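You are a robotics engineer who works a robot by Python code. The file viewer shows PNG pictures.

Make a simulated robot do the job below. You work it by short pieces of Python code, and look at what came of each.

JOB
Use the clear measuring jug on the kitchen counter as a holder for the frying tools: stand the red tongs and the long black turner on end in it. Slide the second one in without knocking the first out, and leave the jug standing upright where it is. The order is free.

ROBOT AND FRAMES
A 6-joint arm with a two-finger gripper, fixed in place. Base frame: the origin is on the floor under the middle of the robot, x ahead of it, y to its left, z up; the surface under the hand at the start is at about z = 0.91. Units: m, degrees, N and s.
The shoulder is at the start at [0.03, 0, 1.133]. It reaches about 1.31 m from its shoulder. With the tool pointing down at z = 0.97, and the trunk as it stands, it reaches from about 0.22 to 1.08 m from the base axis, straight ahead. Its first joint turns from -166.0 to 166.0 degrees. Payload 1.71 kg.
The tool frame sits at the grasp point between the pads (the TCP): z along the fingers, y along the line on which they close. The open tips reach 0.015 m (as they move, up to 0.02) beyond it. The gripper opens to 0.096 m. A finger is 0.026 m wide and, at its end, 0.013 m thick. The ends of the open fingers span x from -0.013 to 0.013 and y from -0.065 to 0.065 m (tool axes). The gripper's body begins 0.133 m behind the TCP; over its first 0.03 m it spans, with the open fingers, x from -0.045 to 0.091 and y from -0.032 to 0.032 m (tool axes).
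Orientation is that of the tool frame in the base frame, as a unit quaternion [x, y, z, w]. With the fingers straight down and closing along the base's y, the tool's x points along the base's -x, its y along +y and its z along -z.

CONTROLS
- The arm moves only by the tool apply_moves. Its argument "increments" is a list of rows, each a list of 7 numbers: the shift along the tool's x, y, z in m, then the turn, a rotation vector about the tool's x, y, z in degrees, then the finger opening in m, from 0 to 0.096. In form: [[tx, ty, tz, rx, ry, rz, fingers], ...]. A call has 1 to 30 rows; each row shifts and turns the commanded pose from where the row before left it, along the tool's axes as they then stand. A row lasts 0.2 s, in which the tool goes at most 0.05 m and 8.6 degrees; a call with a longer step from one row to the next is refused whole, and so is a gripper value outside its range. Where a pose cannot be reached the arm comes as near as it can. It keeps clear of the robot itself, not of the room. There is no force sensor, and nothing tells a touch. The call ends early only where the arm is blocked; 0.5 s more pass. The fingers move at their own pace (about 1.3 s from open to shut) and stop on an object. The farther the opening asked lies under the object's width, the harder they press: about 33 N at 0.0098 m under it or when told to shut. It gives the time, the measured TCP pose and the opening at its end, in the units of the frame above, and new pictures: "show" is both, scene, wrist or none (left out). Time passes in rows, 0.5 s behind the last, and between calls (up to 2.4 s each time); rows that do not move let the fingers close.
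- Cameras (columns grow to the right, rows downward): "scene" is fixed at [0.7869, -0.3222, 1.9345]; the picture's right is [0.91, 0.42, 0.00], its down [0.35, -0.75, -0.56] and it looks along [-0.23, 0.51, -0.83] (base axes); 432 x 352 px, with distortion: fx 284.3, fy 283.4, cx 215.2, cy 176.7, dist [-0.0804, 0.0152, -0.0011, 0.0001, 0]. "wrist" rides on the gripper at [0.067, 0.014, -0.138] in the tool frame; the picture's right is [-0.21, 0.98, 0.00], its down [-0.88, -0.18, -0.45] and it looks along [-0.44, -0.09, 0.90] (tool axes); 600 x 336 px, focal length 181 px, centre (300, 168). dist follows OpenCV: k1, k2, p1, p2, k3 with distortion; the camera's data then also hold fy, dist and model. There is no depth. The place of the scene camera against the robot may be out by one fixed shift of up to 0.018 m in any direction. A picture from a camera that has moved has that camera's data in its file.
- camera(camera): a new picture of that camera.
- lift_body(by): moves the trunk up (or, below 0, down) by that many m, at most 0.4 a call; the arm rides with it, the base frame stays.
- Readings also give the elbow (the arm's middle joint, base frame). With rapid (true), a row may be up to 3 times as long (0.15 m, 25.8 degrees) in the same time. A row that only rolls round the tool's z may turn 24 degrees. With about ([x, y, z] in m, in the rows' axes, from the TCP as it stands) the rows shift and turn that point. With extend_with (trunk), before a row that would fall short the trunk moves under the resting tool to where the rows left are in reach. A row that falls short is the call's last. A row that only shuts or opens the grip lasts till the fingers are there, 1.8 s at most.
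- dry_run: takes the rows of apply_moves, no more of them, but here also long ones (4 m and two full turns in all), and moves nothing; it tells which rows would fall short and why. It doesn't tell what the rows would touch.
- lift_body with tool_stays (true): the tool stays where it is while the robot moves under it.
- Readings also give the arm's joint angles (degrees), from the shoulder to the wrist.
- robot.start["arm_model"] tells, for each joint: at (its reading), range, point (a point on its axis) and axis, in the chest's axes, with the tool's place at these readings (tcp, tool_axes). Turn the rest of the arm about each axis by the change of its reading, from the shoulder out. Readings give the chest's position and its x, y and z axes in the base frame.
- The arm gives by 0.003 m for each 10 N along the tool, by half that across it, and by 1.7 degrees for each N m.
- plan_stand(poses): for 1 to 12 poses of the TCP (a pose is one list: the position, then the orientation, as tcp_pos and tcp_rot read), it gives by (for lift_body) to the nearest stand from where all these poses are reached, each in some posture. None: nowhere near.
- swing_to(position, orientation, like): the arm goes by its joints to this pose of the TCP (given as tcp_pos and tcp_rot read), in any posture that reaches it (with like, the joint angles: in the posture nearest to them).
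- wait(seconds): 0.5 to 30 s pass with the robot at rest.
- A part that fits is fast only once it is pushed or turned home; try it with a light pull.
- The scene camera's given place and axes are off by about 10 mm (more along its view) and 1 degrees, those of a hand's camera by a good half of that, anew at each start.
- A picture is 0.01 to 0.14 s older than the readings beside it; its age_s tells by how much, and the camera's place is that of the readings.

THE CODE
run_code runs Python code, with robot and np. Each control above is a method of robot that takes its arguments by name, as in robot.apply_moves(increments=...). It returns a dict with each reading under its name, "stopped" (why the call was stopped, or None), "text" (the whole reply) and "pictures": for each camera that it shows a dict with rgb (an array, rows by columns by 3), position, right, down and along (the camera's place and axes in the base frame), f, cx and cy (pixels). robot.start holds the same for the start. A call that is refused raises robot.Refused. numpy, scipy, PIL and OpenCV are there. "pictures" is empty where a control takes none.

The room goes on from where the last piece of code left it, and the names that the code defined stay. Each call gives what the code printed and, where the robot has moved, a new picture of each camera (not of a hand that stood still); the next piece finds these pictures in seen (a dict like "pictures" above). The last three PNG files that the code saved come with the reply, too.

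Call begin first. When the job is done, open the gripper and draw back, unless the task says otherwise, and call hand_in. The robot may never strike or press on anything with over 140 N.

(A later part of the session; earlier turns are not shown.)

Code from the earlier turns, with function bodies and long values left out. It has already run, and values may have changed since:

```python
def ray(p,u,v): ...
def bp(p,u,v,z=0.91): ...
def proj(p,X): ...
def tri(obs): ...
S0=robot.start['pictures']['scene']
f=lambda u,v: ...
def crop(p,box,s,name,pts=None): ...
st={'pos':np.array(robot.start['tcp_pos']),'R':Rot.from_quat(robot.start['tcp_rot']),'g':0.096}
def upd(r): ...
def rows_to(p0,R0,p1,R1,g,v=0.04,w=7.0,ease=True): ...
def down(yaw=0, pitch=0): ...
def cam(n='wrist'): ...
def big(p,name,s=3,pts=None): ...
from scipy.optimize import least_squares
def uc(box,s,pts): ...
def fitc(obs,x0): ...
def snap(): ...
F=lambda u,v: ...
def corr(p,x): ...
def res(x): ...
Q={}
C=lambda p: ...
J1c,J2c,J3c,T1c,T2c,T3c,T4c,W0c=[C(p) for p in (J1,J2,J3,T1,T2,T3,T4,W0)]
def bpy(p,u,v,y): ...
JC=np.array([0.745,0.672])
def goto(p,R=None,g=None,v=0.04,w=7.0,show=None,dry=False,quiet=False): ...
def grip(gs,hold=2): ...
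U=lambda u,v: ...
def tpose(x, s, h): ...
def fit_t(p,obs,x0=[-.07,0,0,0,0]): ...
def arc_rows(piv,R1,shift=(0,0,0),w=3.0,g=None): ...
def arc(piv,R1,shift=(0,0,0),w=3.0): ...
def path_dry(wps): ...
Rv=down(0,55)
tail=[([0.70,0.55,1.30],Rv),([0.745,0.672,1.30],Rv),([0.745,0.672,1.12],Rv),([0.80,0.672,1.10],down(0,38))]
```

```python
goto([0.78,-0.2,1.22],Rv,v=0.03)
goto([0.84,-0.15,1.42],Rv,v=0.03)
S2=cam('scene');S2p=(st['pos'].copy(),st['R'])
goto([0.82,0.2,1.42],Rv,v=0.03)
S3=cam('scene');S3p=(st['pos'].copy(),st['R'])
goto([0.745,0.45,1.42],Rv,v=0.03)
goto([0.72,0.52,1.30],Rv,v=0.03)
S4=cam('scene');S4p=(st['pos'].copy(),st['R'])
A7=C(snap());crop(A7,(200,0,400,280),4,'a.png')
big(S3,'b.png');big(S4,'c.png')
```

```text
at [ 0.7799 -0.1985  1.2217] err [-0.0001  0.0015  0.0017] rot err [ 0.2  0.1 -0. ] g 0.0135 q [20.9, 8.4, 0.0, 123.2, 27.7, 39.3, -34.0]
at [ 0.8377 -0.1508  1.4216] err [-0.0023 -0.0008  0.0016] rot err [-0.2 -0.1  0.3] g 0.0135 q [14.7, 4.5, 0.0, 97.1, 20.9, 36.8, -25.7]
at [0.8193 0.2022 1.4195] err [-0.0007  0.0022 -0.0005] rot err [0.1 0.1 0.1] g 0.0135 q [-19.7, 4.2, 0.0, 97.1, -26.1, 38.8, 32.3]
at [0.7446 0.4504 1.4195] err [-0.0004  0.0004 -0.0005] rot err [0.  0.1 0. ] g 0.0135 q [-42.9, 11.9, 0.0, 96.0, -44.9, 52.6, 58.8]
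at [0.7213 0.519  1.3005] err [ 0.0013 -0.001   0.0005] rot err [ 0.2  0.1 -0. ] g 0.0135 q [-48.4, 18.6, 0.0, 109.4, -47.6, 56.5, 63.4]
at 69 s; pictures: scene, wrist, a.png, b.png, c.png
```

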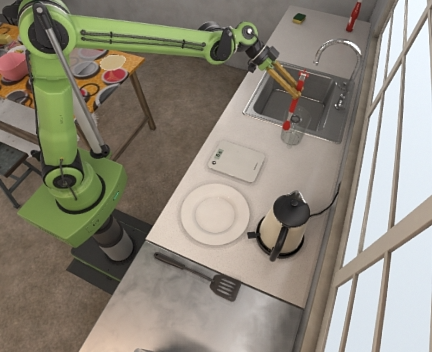

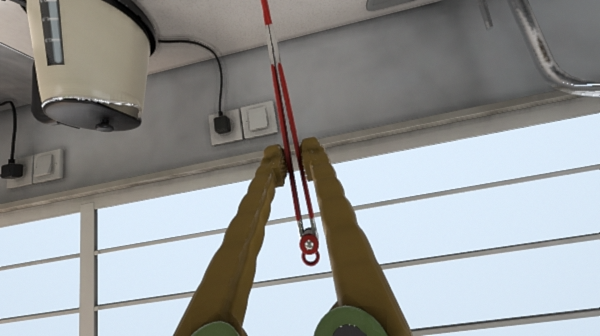

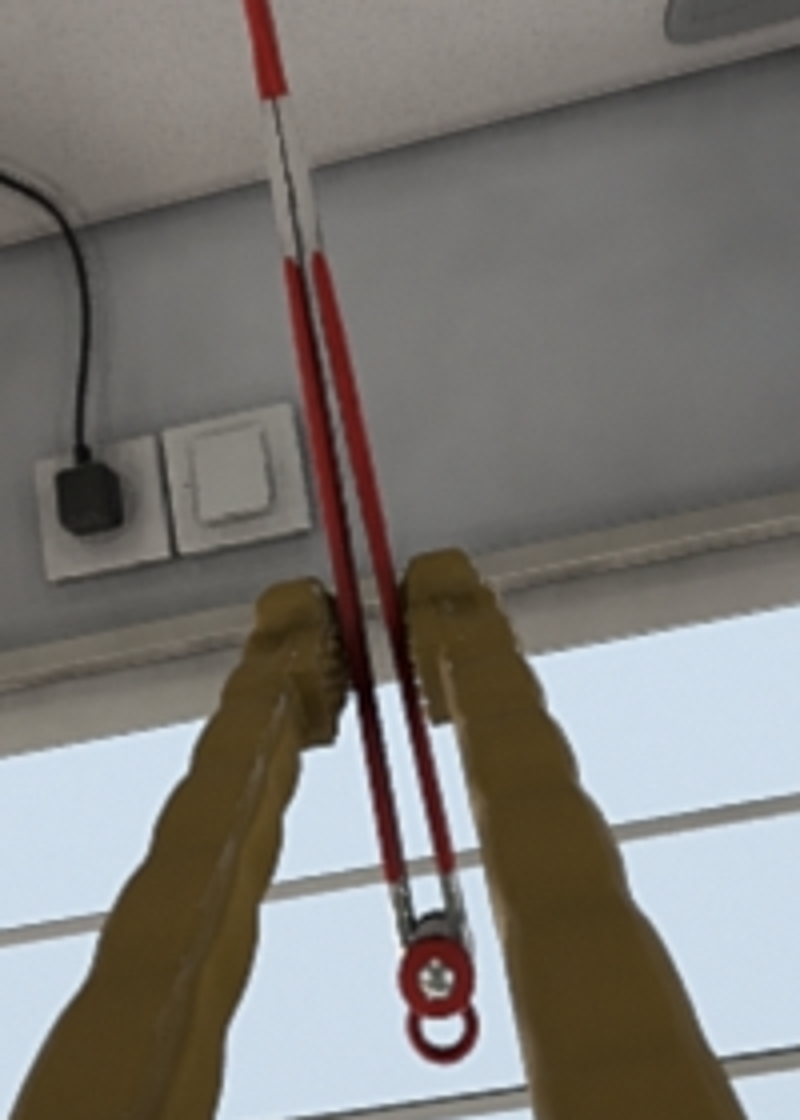

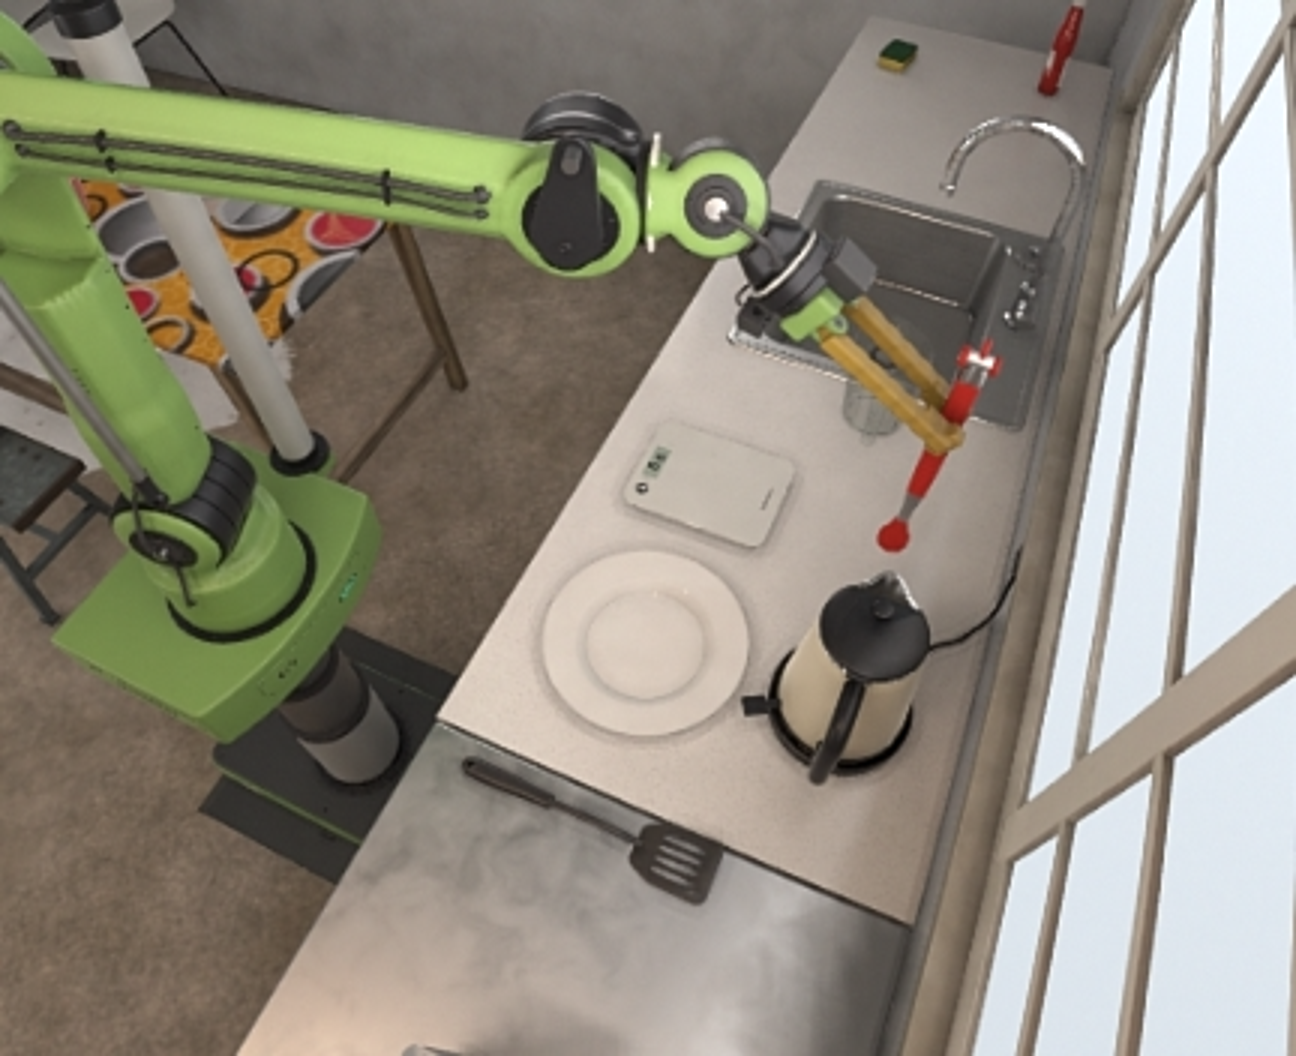

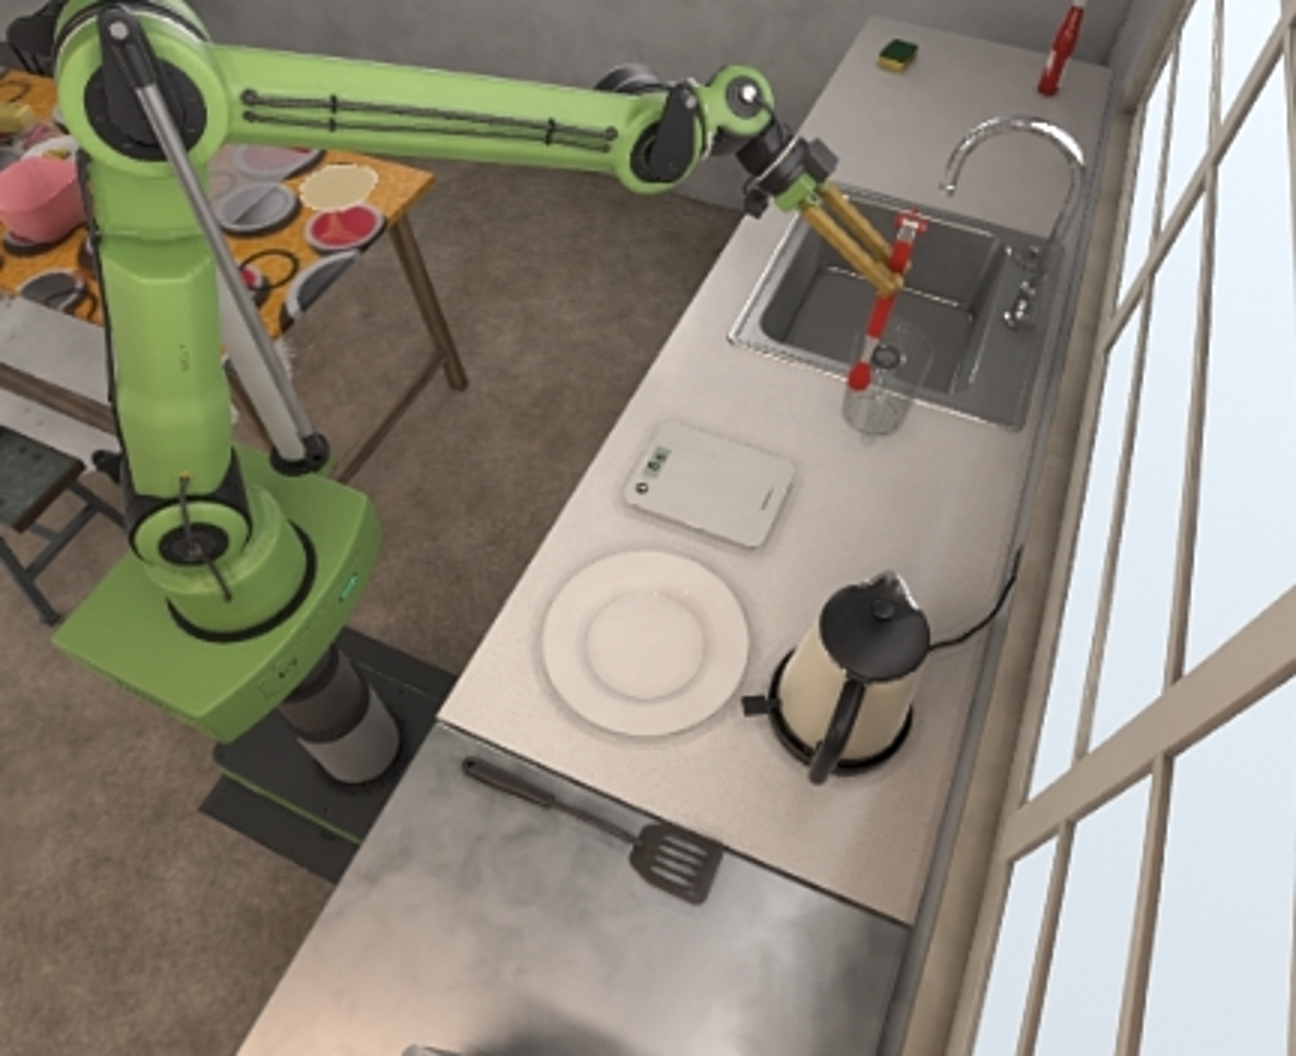

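```python
x7=fit_t(A7,{'ball':U(437,976),'ge':U(305,254),'gs':U(419,877),'ring':U(445,1064),'ts':U(273,96)})
SP=[(Q['ccorner'],440,718),(Q['hole'],470,766),(Q['hfront'],553,802),(Q['neck'],638,841),(Q['tip1'],482,877),(Q['tip2'],469,939),(Q['ball'],708,938),(Q['ring'],721,941),(Q['btn'],642,488),(Q['drain'],885,355),(np.r_[JC,.911],873,414),
 (tri([(W0c,*F(903,715)),(J1c,*F(325,836))])[0],884,608)]
def sres(y):
    tipT=y[6:9];hinT=y[9:12];s=corr(S0,y[:6])
    out=[proj(s,X)[0]-F(u,v) for X,u,v in SP]
    for (p,R),a,b in [(S3p,(891,549),(977,360)),(S4p,(857,389),(910,222))]:
        out+=[proj(s,p+R.apply(tipT))[0]-F(*a),proj(s,p+R.apply(hinT))[0]-F(*b)]
    return np.r_[np.concatenate(out),y[:3]/.012*.4,y[3:6]/.017*.4,(hinT-tpose(x7,0,0))/.003*.4,(np.linalg.norm(tipT-hinT)-.259)/.002*.4,tipT[1]/.003*.4]
r=least_squares(sres,np.r_[np.zeros(6),tpose(x7,-.259,0),tpose(x7,0,0)],x_scale=.01,loss='soft_l1',f_scale=.5);y=r.x;XS=y[:6]
print(y,np.round(r.fun,1));CS=lambda p:corr(p,XS)
tipT,hinT=y[6:9],y[9:12];print('axis base',st['R'].apply(hinT-tipT),'tip',st['pos']+st['R'].apply(tipT))
th=np.radians(np.arange(0,360,15))
def jugpts(): return np.vstack([np.c_[JC[0]+.057*np.cos(th),JC[1]+.057*np.sin(th),1.054+0*th],np.c_[JC[0]+.04*np.cos(th),JC[1]+.04*np.sin(th),.911+0*th]])
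crop(CS(S4),(255,55,335,160),10,'a.png',pts=np.vstack([jugpts(),st['pos']+st['R'].apply([tipT,hinT,[0,0,0]])]))
crop(CS(S3),(260,100,345,195),10,'b.png',pts=S3p[0]+S3p[1].apply([tipT,hinT,[0,-.013,0]]))
```

```text
hinge tool [-0.0633 -0.0006 -0.0258] ang 31.791215688598985 res [-1.5  0.5 -0.2  0.9 -0.9 -0.7  2.2 -0.1  0.6 -0.7] tip tool [ 0.1568 -0.0016  0.1107] tip base [0.7211 0.5182 1.1083] z at pad 0.013471887579399051
[ 0.0051 -0.0054  0.0067 -0.0004  0.0052  0.0118  0.1566 -0.0015  0.1123
 -0.0587  0.0003 -0.033 ] [-0.7 -0.2  0.4 -0.3  0.2  0.5  0.7  1.   0.2  0.4 -0.   1.  -0.3 -0.4
 -0.5 -1.   0.2 -0.4 -0.   0.4  0.2 -0.1 -1.8 -0.4 -0.2  0.1  0.2  0.
  0.4 -0.3 -0.1  0.2  0.2 -0.2  0.2 -0.   0.1  0.3  0.6  0.1 -1.   0.1
 -0.2]
axis base [0.0046 0.0015 0.2597] tip [0.7226 0.5183 1.1075]
at 69 s; pictures: a.png, b.png
```

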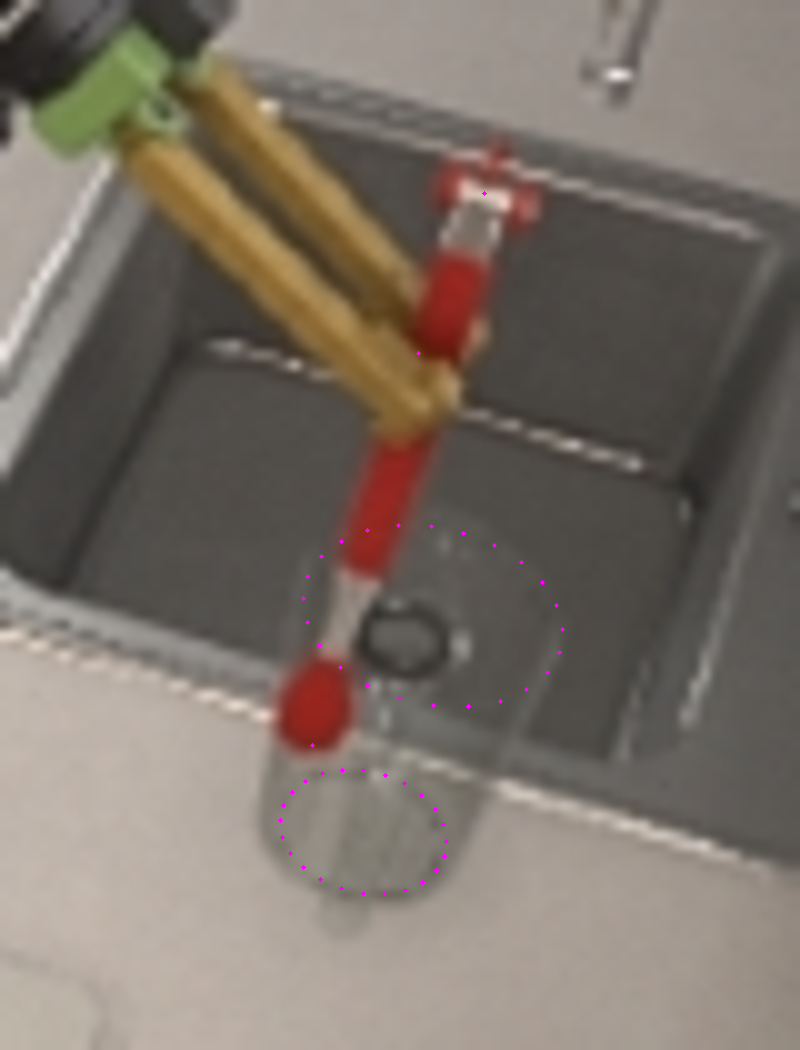

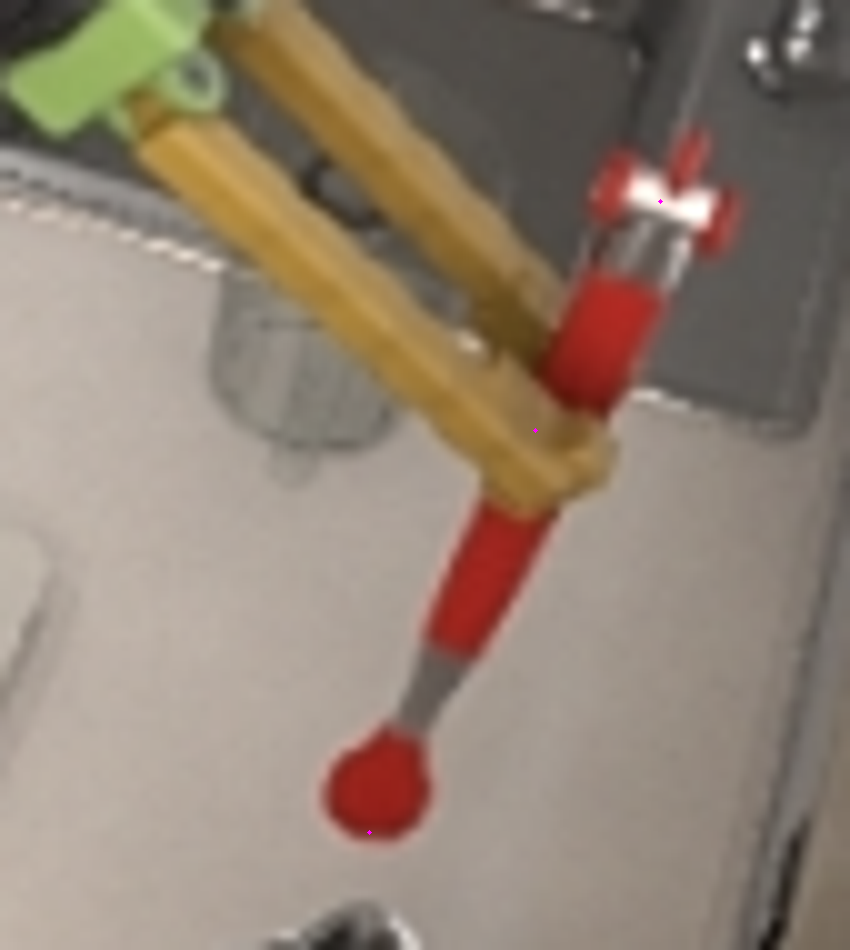

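```python
Rv=down(0,56)
def tcp_for(pt,R,loc): return np.array(pt)-R.apply(loc)
foot=np.array([JC[0]-0.003,JC[1]])
goto(tcp_for([*foot,1.10],Rv,tipT),Rv,v=0.025)
S5=CS(cam('scene'));crop(S5,(255,45,335,160),8,'a.png',pts=np.vstack([jugpts(),st['pos']+st['R'].apply([tipT,hinT])]))
goto(tcp_for([*foot,1.07],Rv,tipT),Rv,v=0.015)
A8=C(snap());big(A8,'b.png',2,pts=jugpts())
```

```text
at [0.7357 0.6746 1.2906] err [-0.0008  0.0011 -0.002 ] rot err [-0.  -0.1  0.3] g 0.0135 q [-54.9, 33.5, 0.0, 103.7, -51.4, 60.9, 68.9]
at [0.7338 0.6746 1.2612] err [-0.0027  0.0011 -0.0014] rot err [-0.  -0.1  0.3] g 0.0135 q [-54.9, 34.4, 0.0, 106.9, -51.4, 60.9, 68.9]
at 72 s; pictures: scene, wrist, a.png, b.png
```

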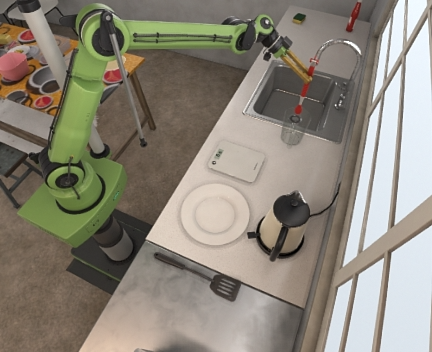

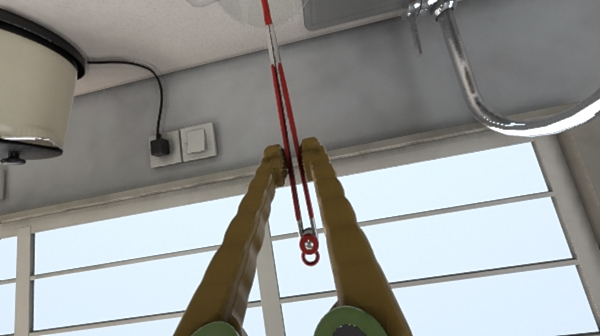

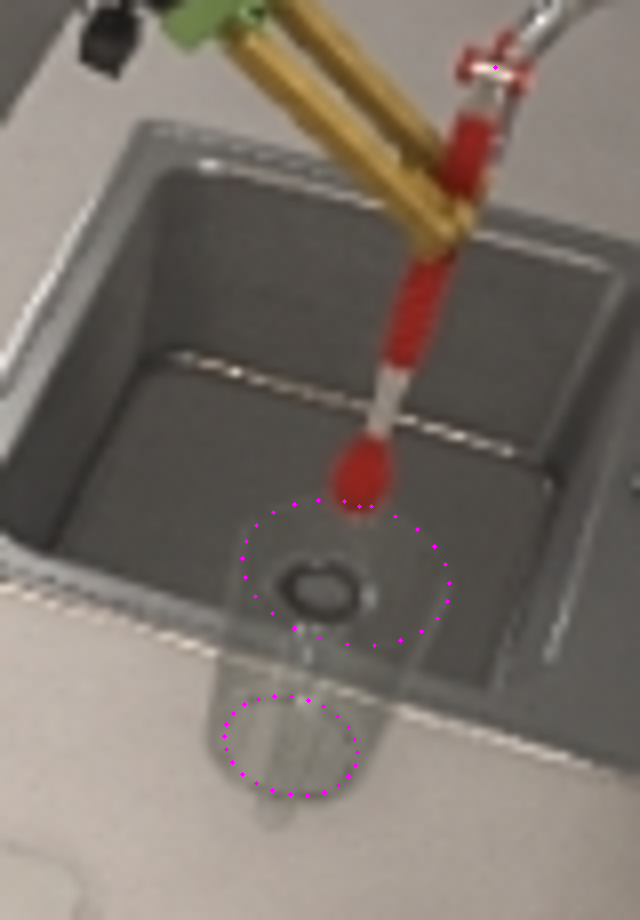

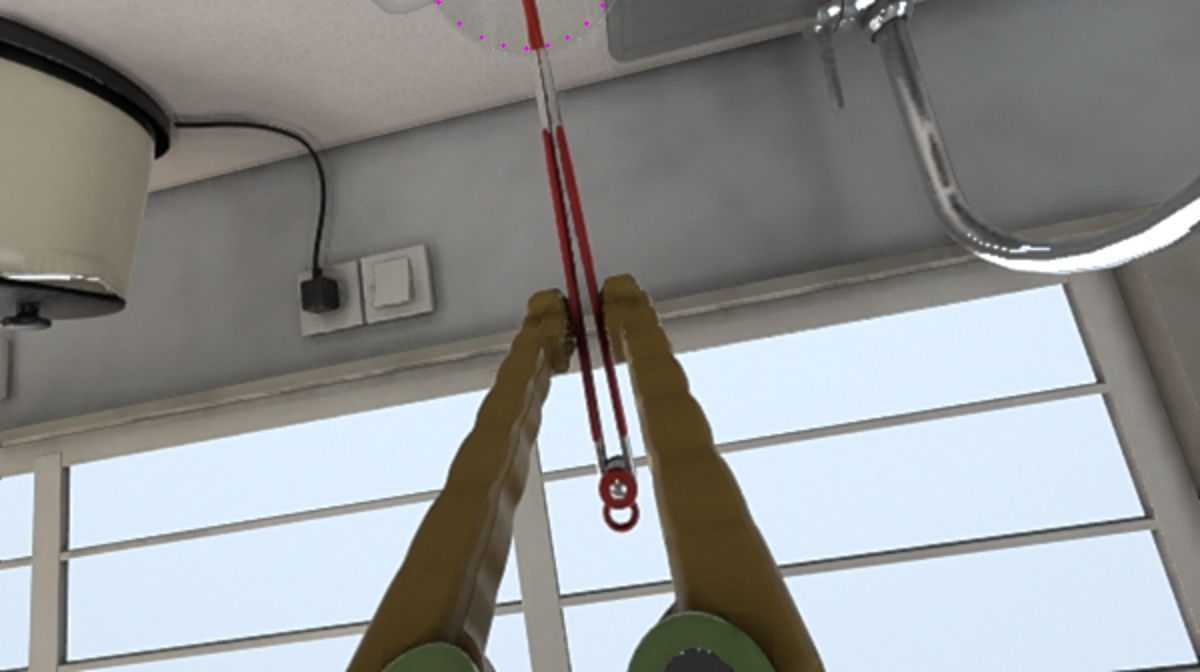

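```python
goto(tcp_for([*foot,0.93],Rv,tipT),Rv,v=0.015)
def look(extra=None):
    pts=jugpts() if extra is None else np.vstack([jugpts(),extra])
    s=CS(cam('scene'));crop(s,(245,55,340,160),9,'a.png',pts=pts)
    w=C(snap());crop(w,(130,0,470,300),4,'b.png',pts=pts);return s,w
s,w=look(st['pos']+st['R'].apply([tipT,hinT]))
```

```text
at [0.736  0.6725 1.1222] err [-0.0005 -0.001  -0.0004] rot err [-0.2  0.2 -0.1] g 0.0135 q [-54.6, 41.5, 0.0, 120.7, -51.2, 61.3, 68.7]
at 75 s; pictures: scene, wrist, a.png, b.png
```

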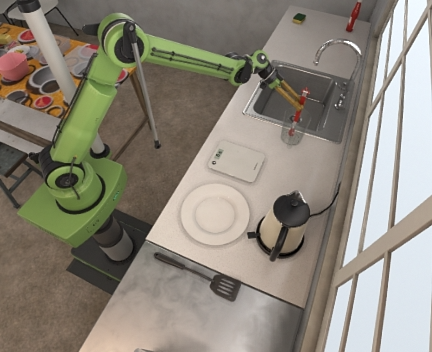

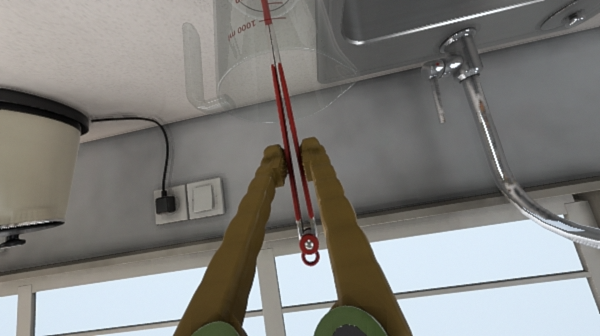

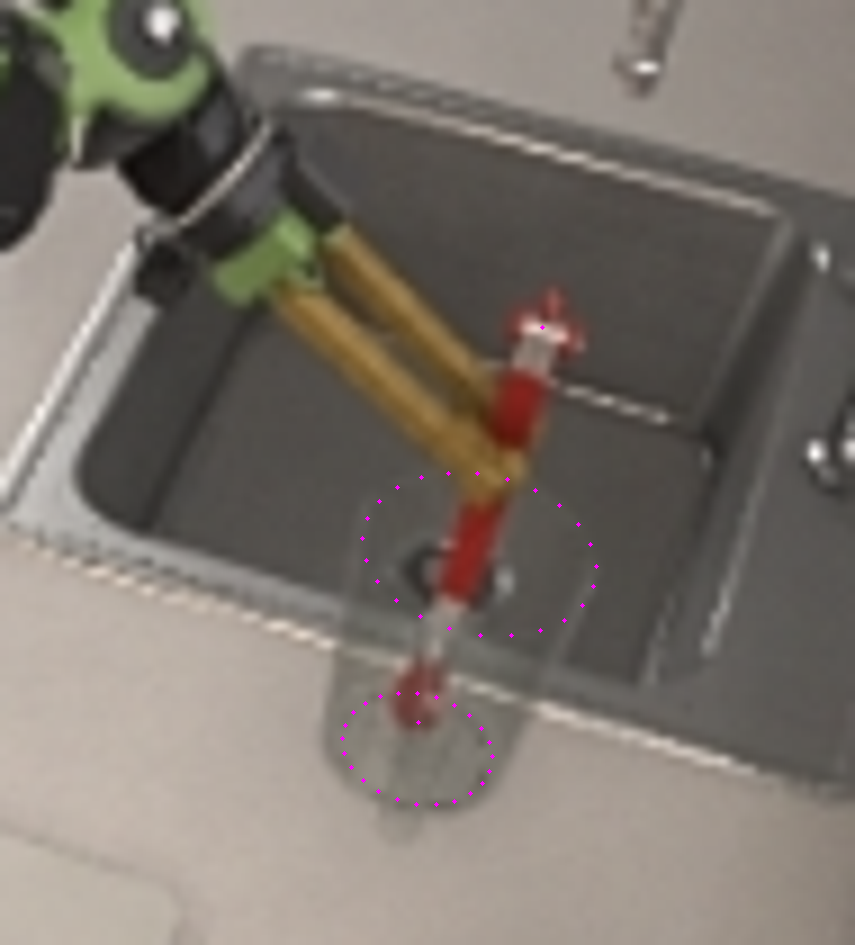

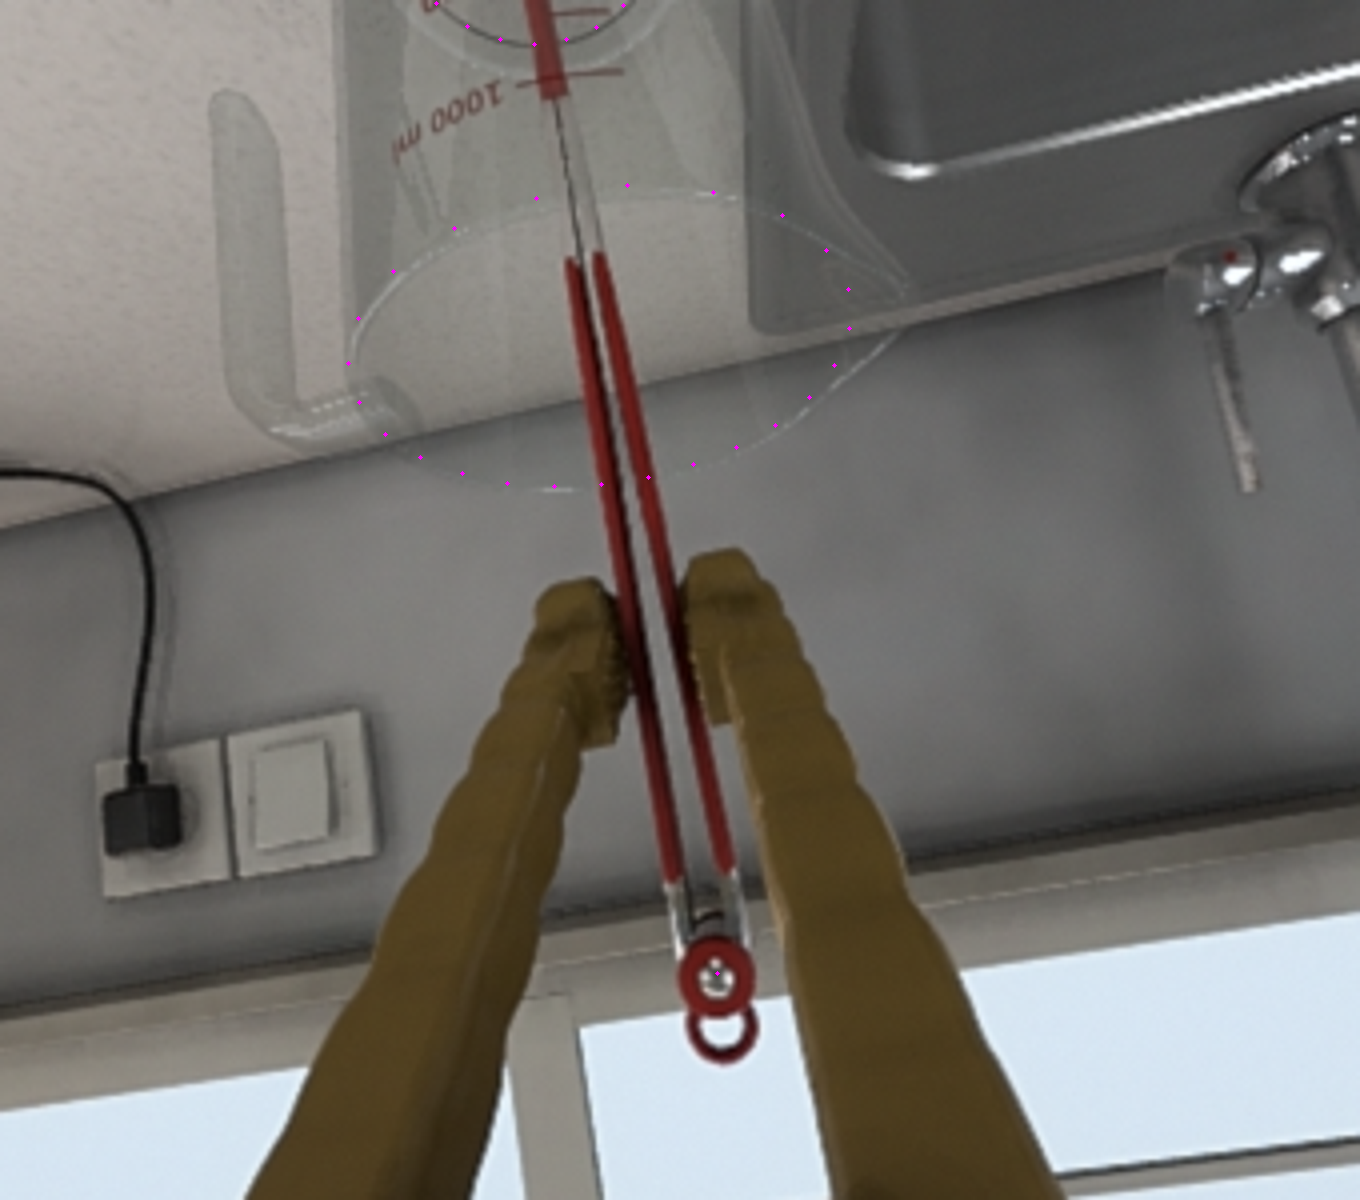

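```python
print('tip base',st['pos']+st['R'].apply(tipT),'hinge',st['pos']+st['R'].apply(hinT))
def bpx(p,u,v,x):
    o,d=ray(p,u,v);return o+d*(x-o[0])/d[0]
for u,v in [(553,96),(586,256),(700,878),(716,976)]: print(bpx(w,*uc((130,0),4,[(u,v)])[0],0.742))
print([ (proj(w,[JC[0]+a,JC[1],z])[0]-[130,0]+.5)*4 for a,z in [(-.057,1.054),(.057,1.054),(0,1.054),(.04,.911)]])
```

```text
tip base [0.7415 0.6713 0.9298] hinge [0.7418 0.6735 1.1895]
[0.742  0.6704 0.9773]
[0.742  0.6718 1.0225]
[0.742  0.6734 1.1702]
[0.742  0.6732 1.1901]
[array([536.3231, 198.1643]), array([648.2254, 477.0727]), array([610.4653, 382.9583]), array([566.4644,  39.7738])]
at 75 s; pictures: none, as the robot has not moved
```

```python
goto(tcp_for([*foot,0.919],Rv,tipT),Rv,v=0.005)
grip([0.005,0.009,0.013,0.017,0.021,0.025],1)
goto(tcp_for([*foot,0.911],Rv,tipT),Rv,v=0.003)
s,w=look(st['pos']+st['R'].apply([tipT,hinT]))
```

```text
at [0.7367 0.6745 1.1126] err [0.0002 0.001  0.001 ] rot err [ 0.1 -0.2 -0.1] g 0.0135 q [-54.7, 42.1, 0.0, 121.8, -51.6, 61.1, 69.1]
grip 0.025 -> 0.027 [0.737, 0.6743, 1.1121] None
at [0.7352 0.6734 1.1047] err [-0.0013 -0.0001  0.0011] rot err [-0.1 -0.6 -0.1] g 0.027 q [-54.8, 42.6, 0.0, 122.6, -52.0, 61.1, 69.1]
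at 81 s; pictures: scene, wrist, a.png, b.png
```

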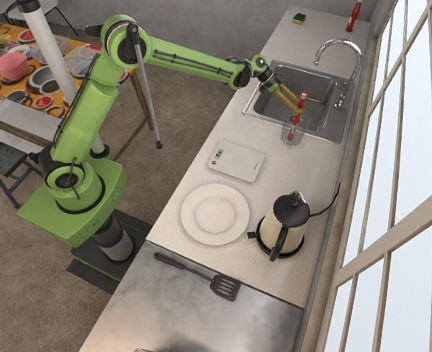

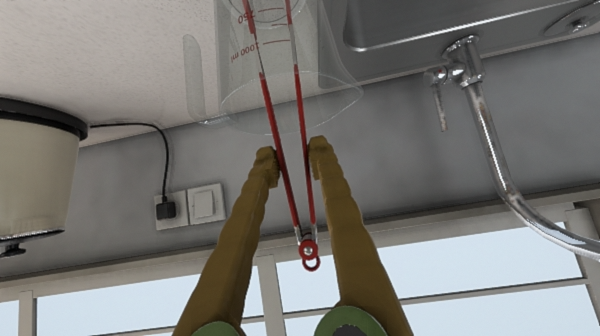

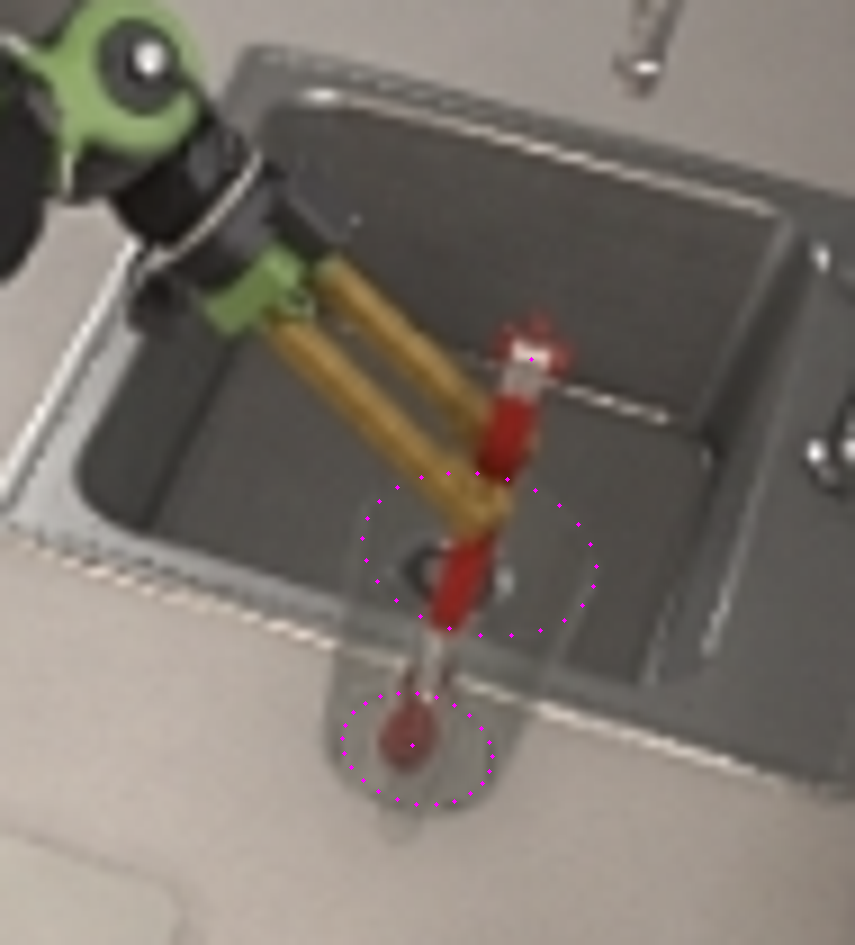

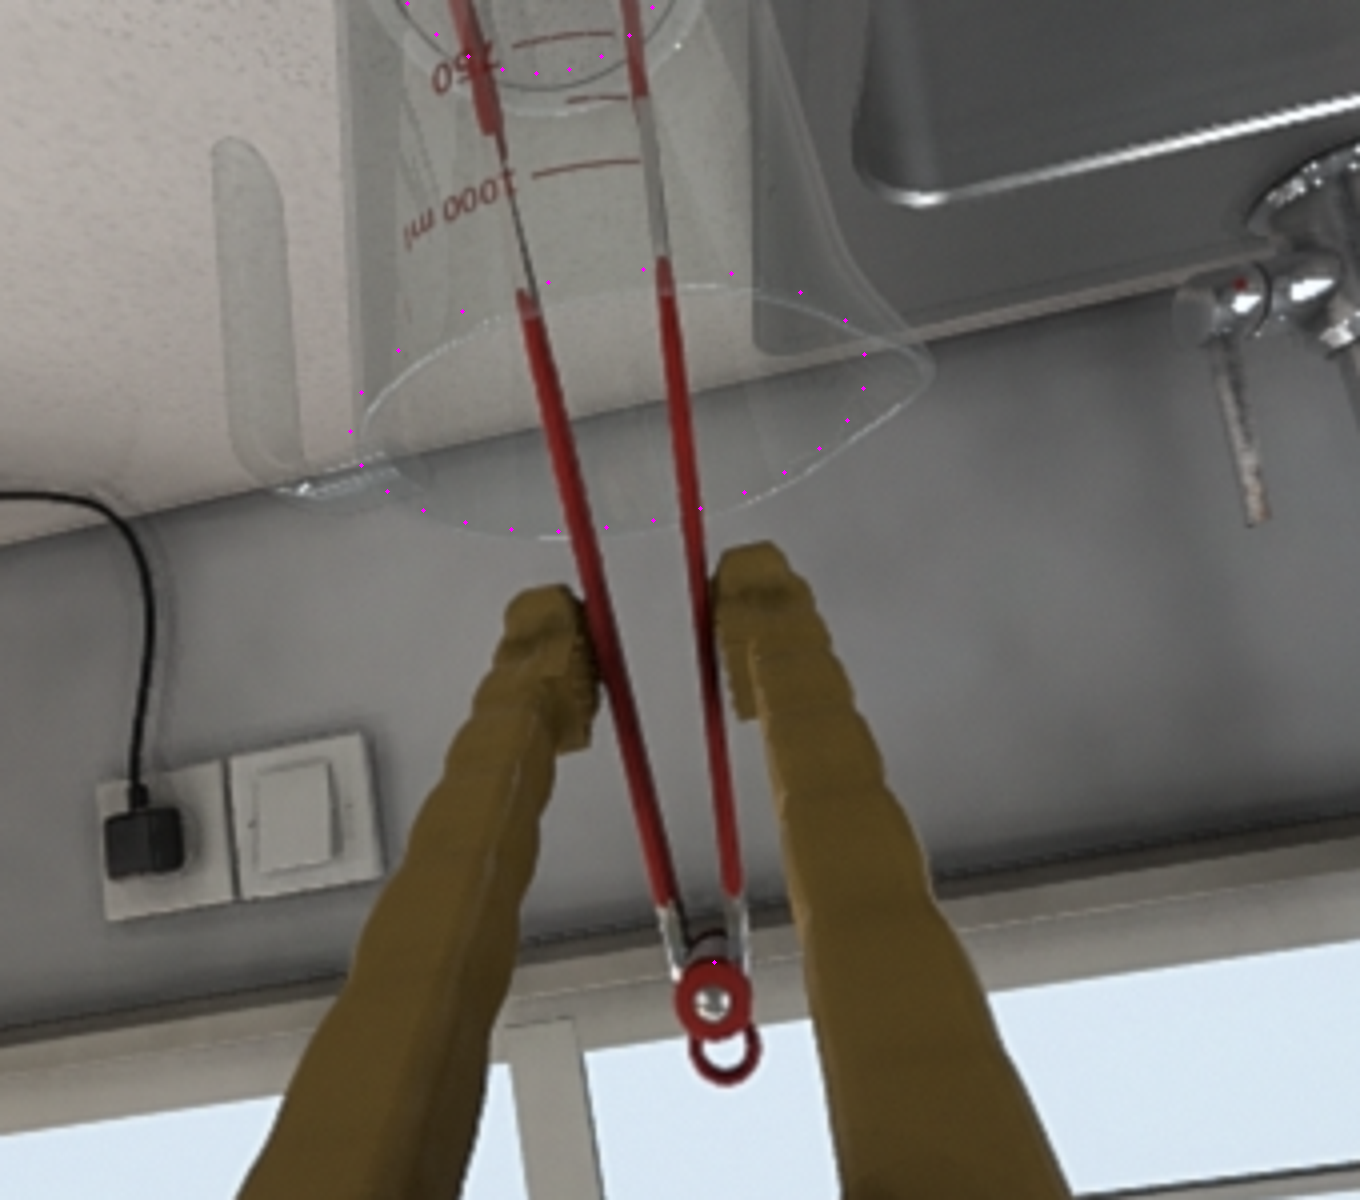

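```python
arc([*foot,0.918],down(0,41),(0,0,0.001),w=1.5)
s,w=look(st['pos']+st['R'].apply([tipT,hinT]))
```

```text
at [0.786  0.6734 1.0981] err [ 0.001   0.0001 -0.002 ] rot err [-0.3  0.   0. ] g 0.027 q [-49.8, 45.9, 0.0, 113.0, -34.4, 64.6, 57.6]
at 84 s; pictures: scene, wrist, a.png, b.png
```

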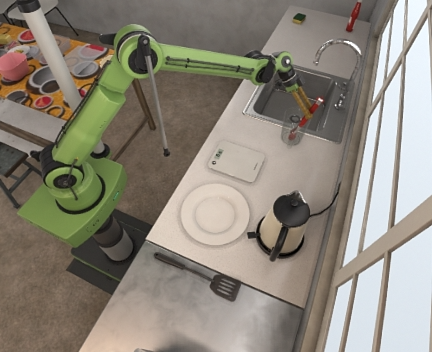

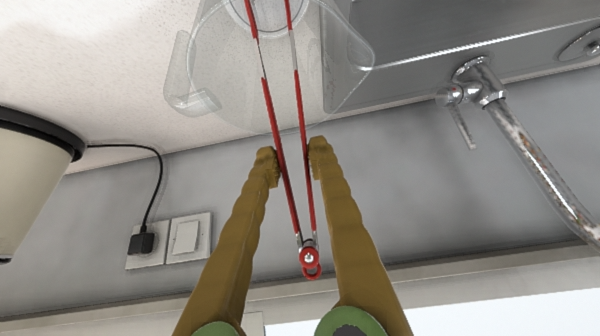

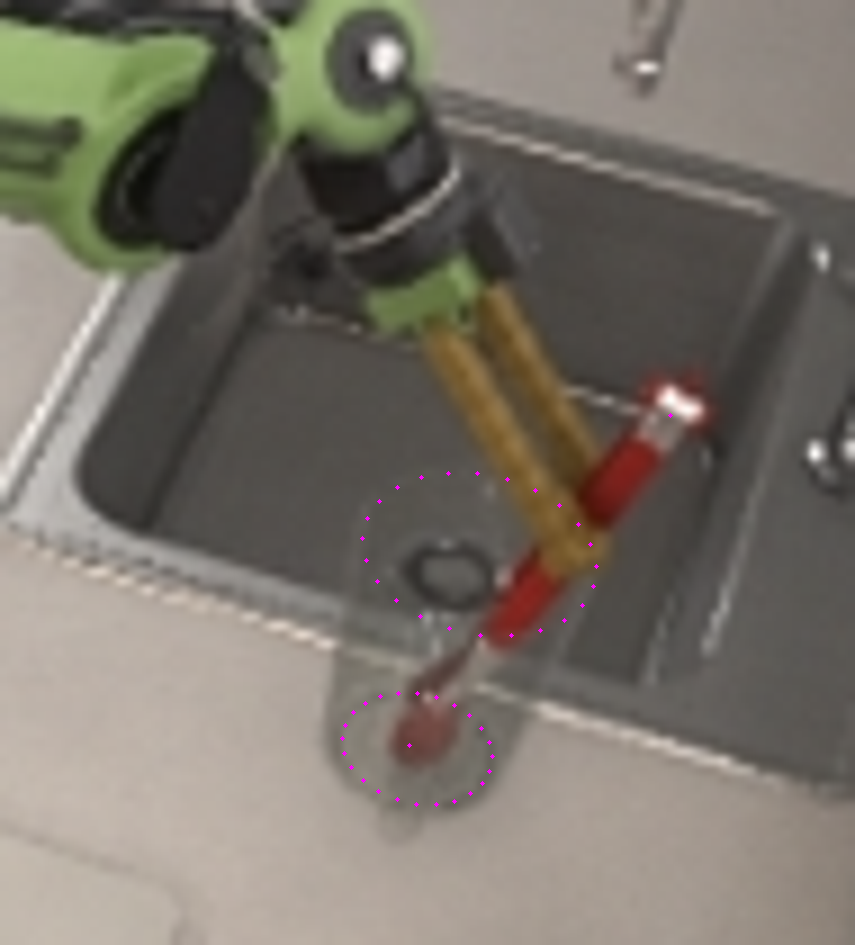

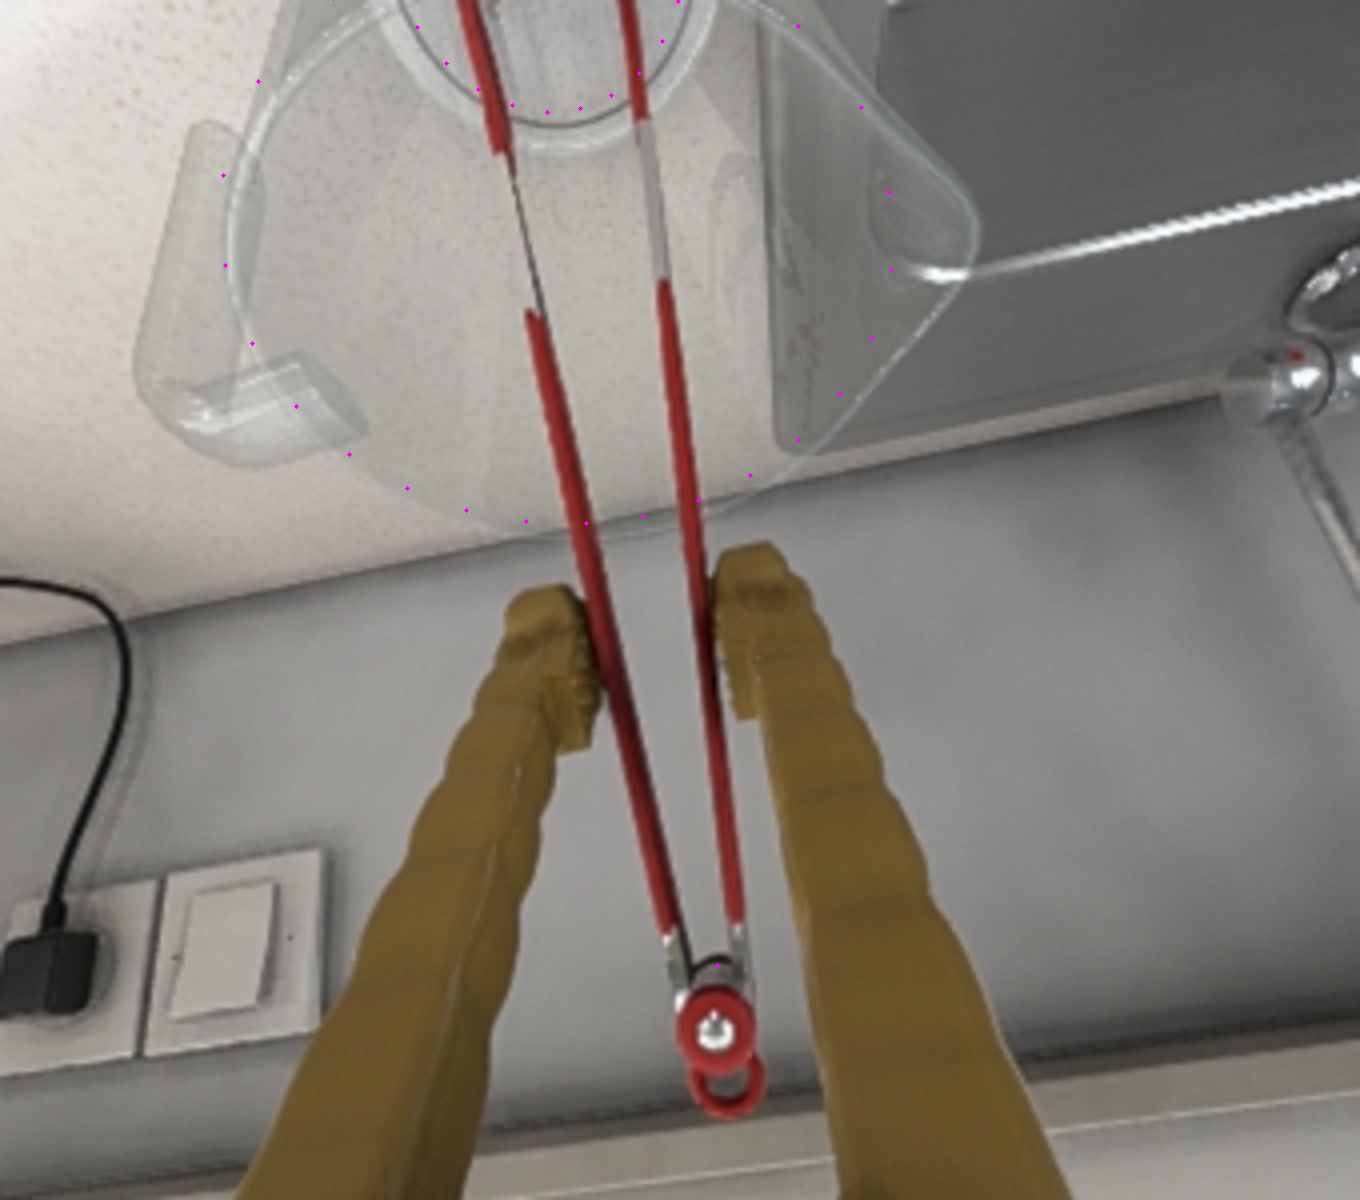

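```python
grip([0.0285,0.032,0.0355,0.039,0.043,0.05,0.058,0.066],3)
s,w=look()
```

```text
grip 0.066 -> 0.0664 [0.7851, 0.6724, 1.0975] None
at 86 s; pictures: scene, wrist, a.png, b.png
```

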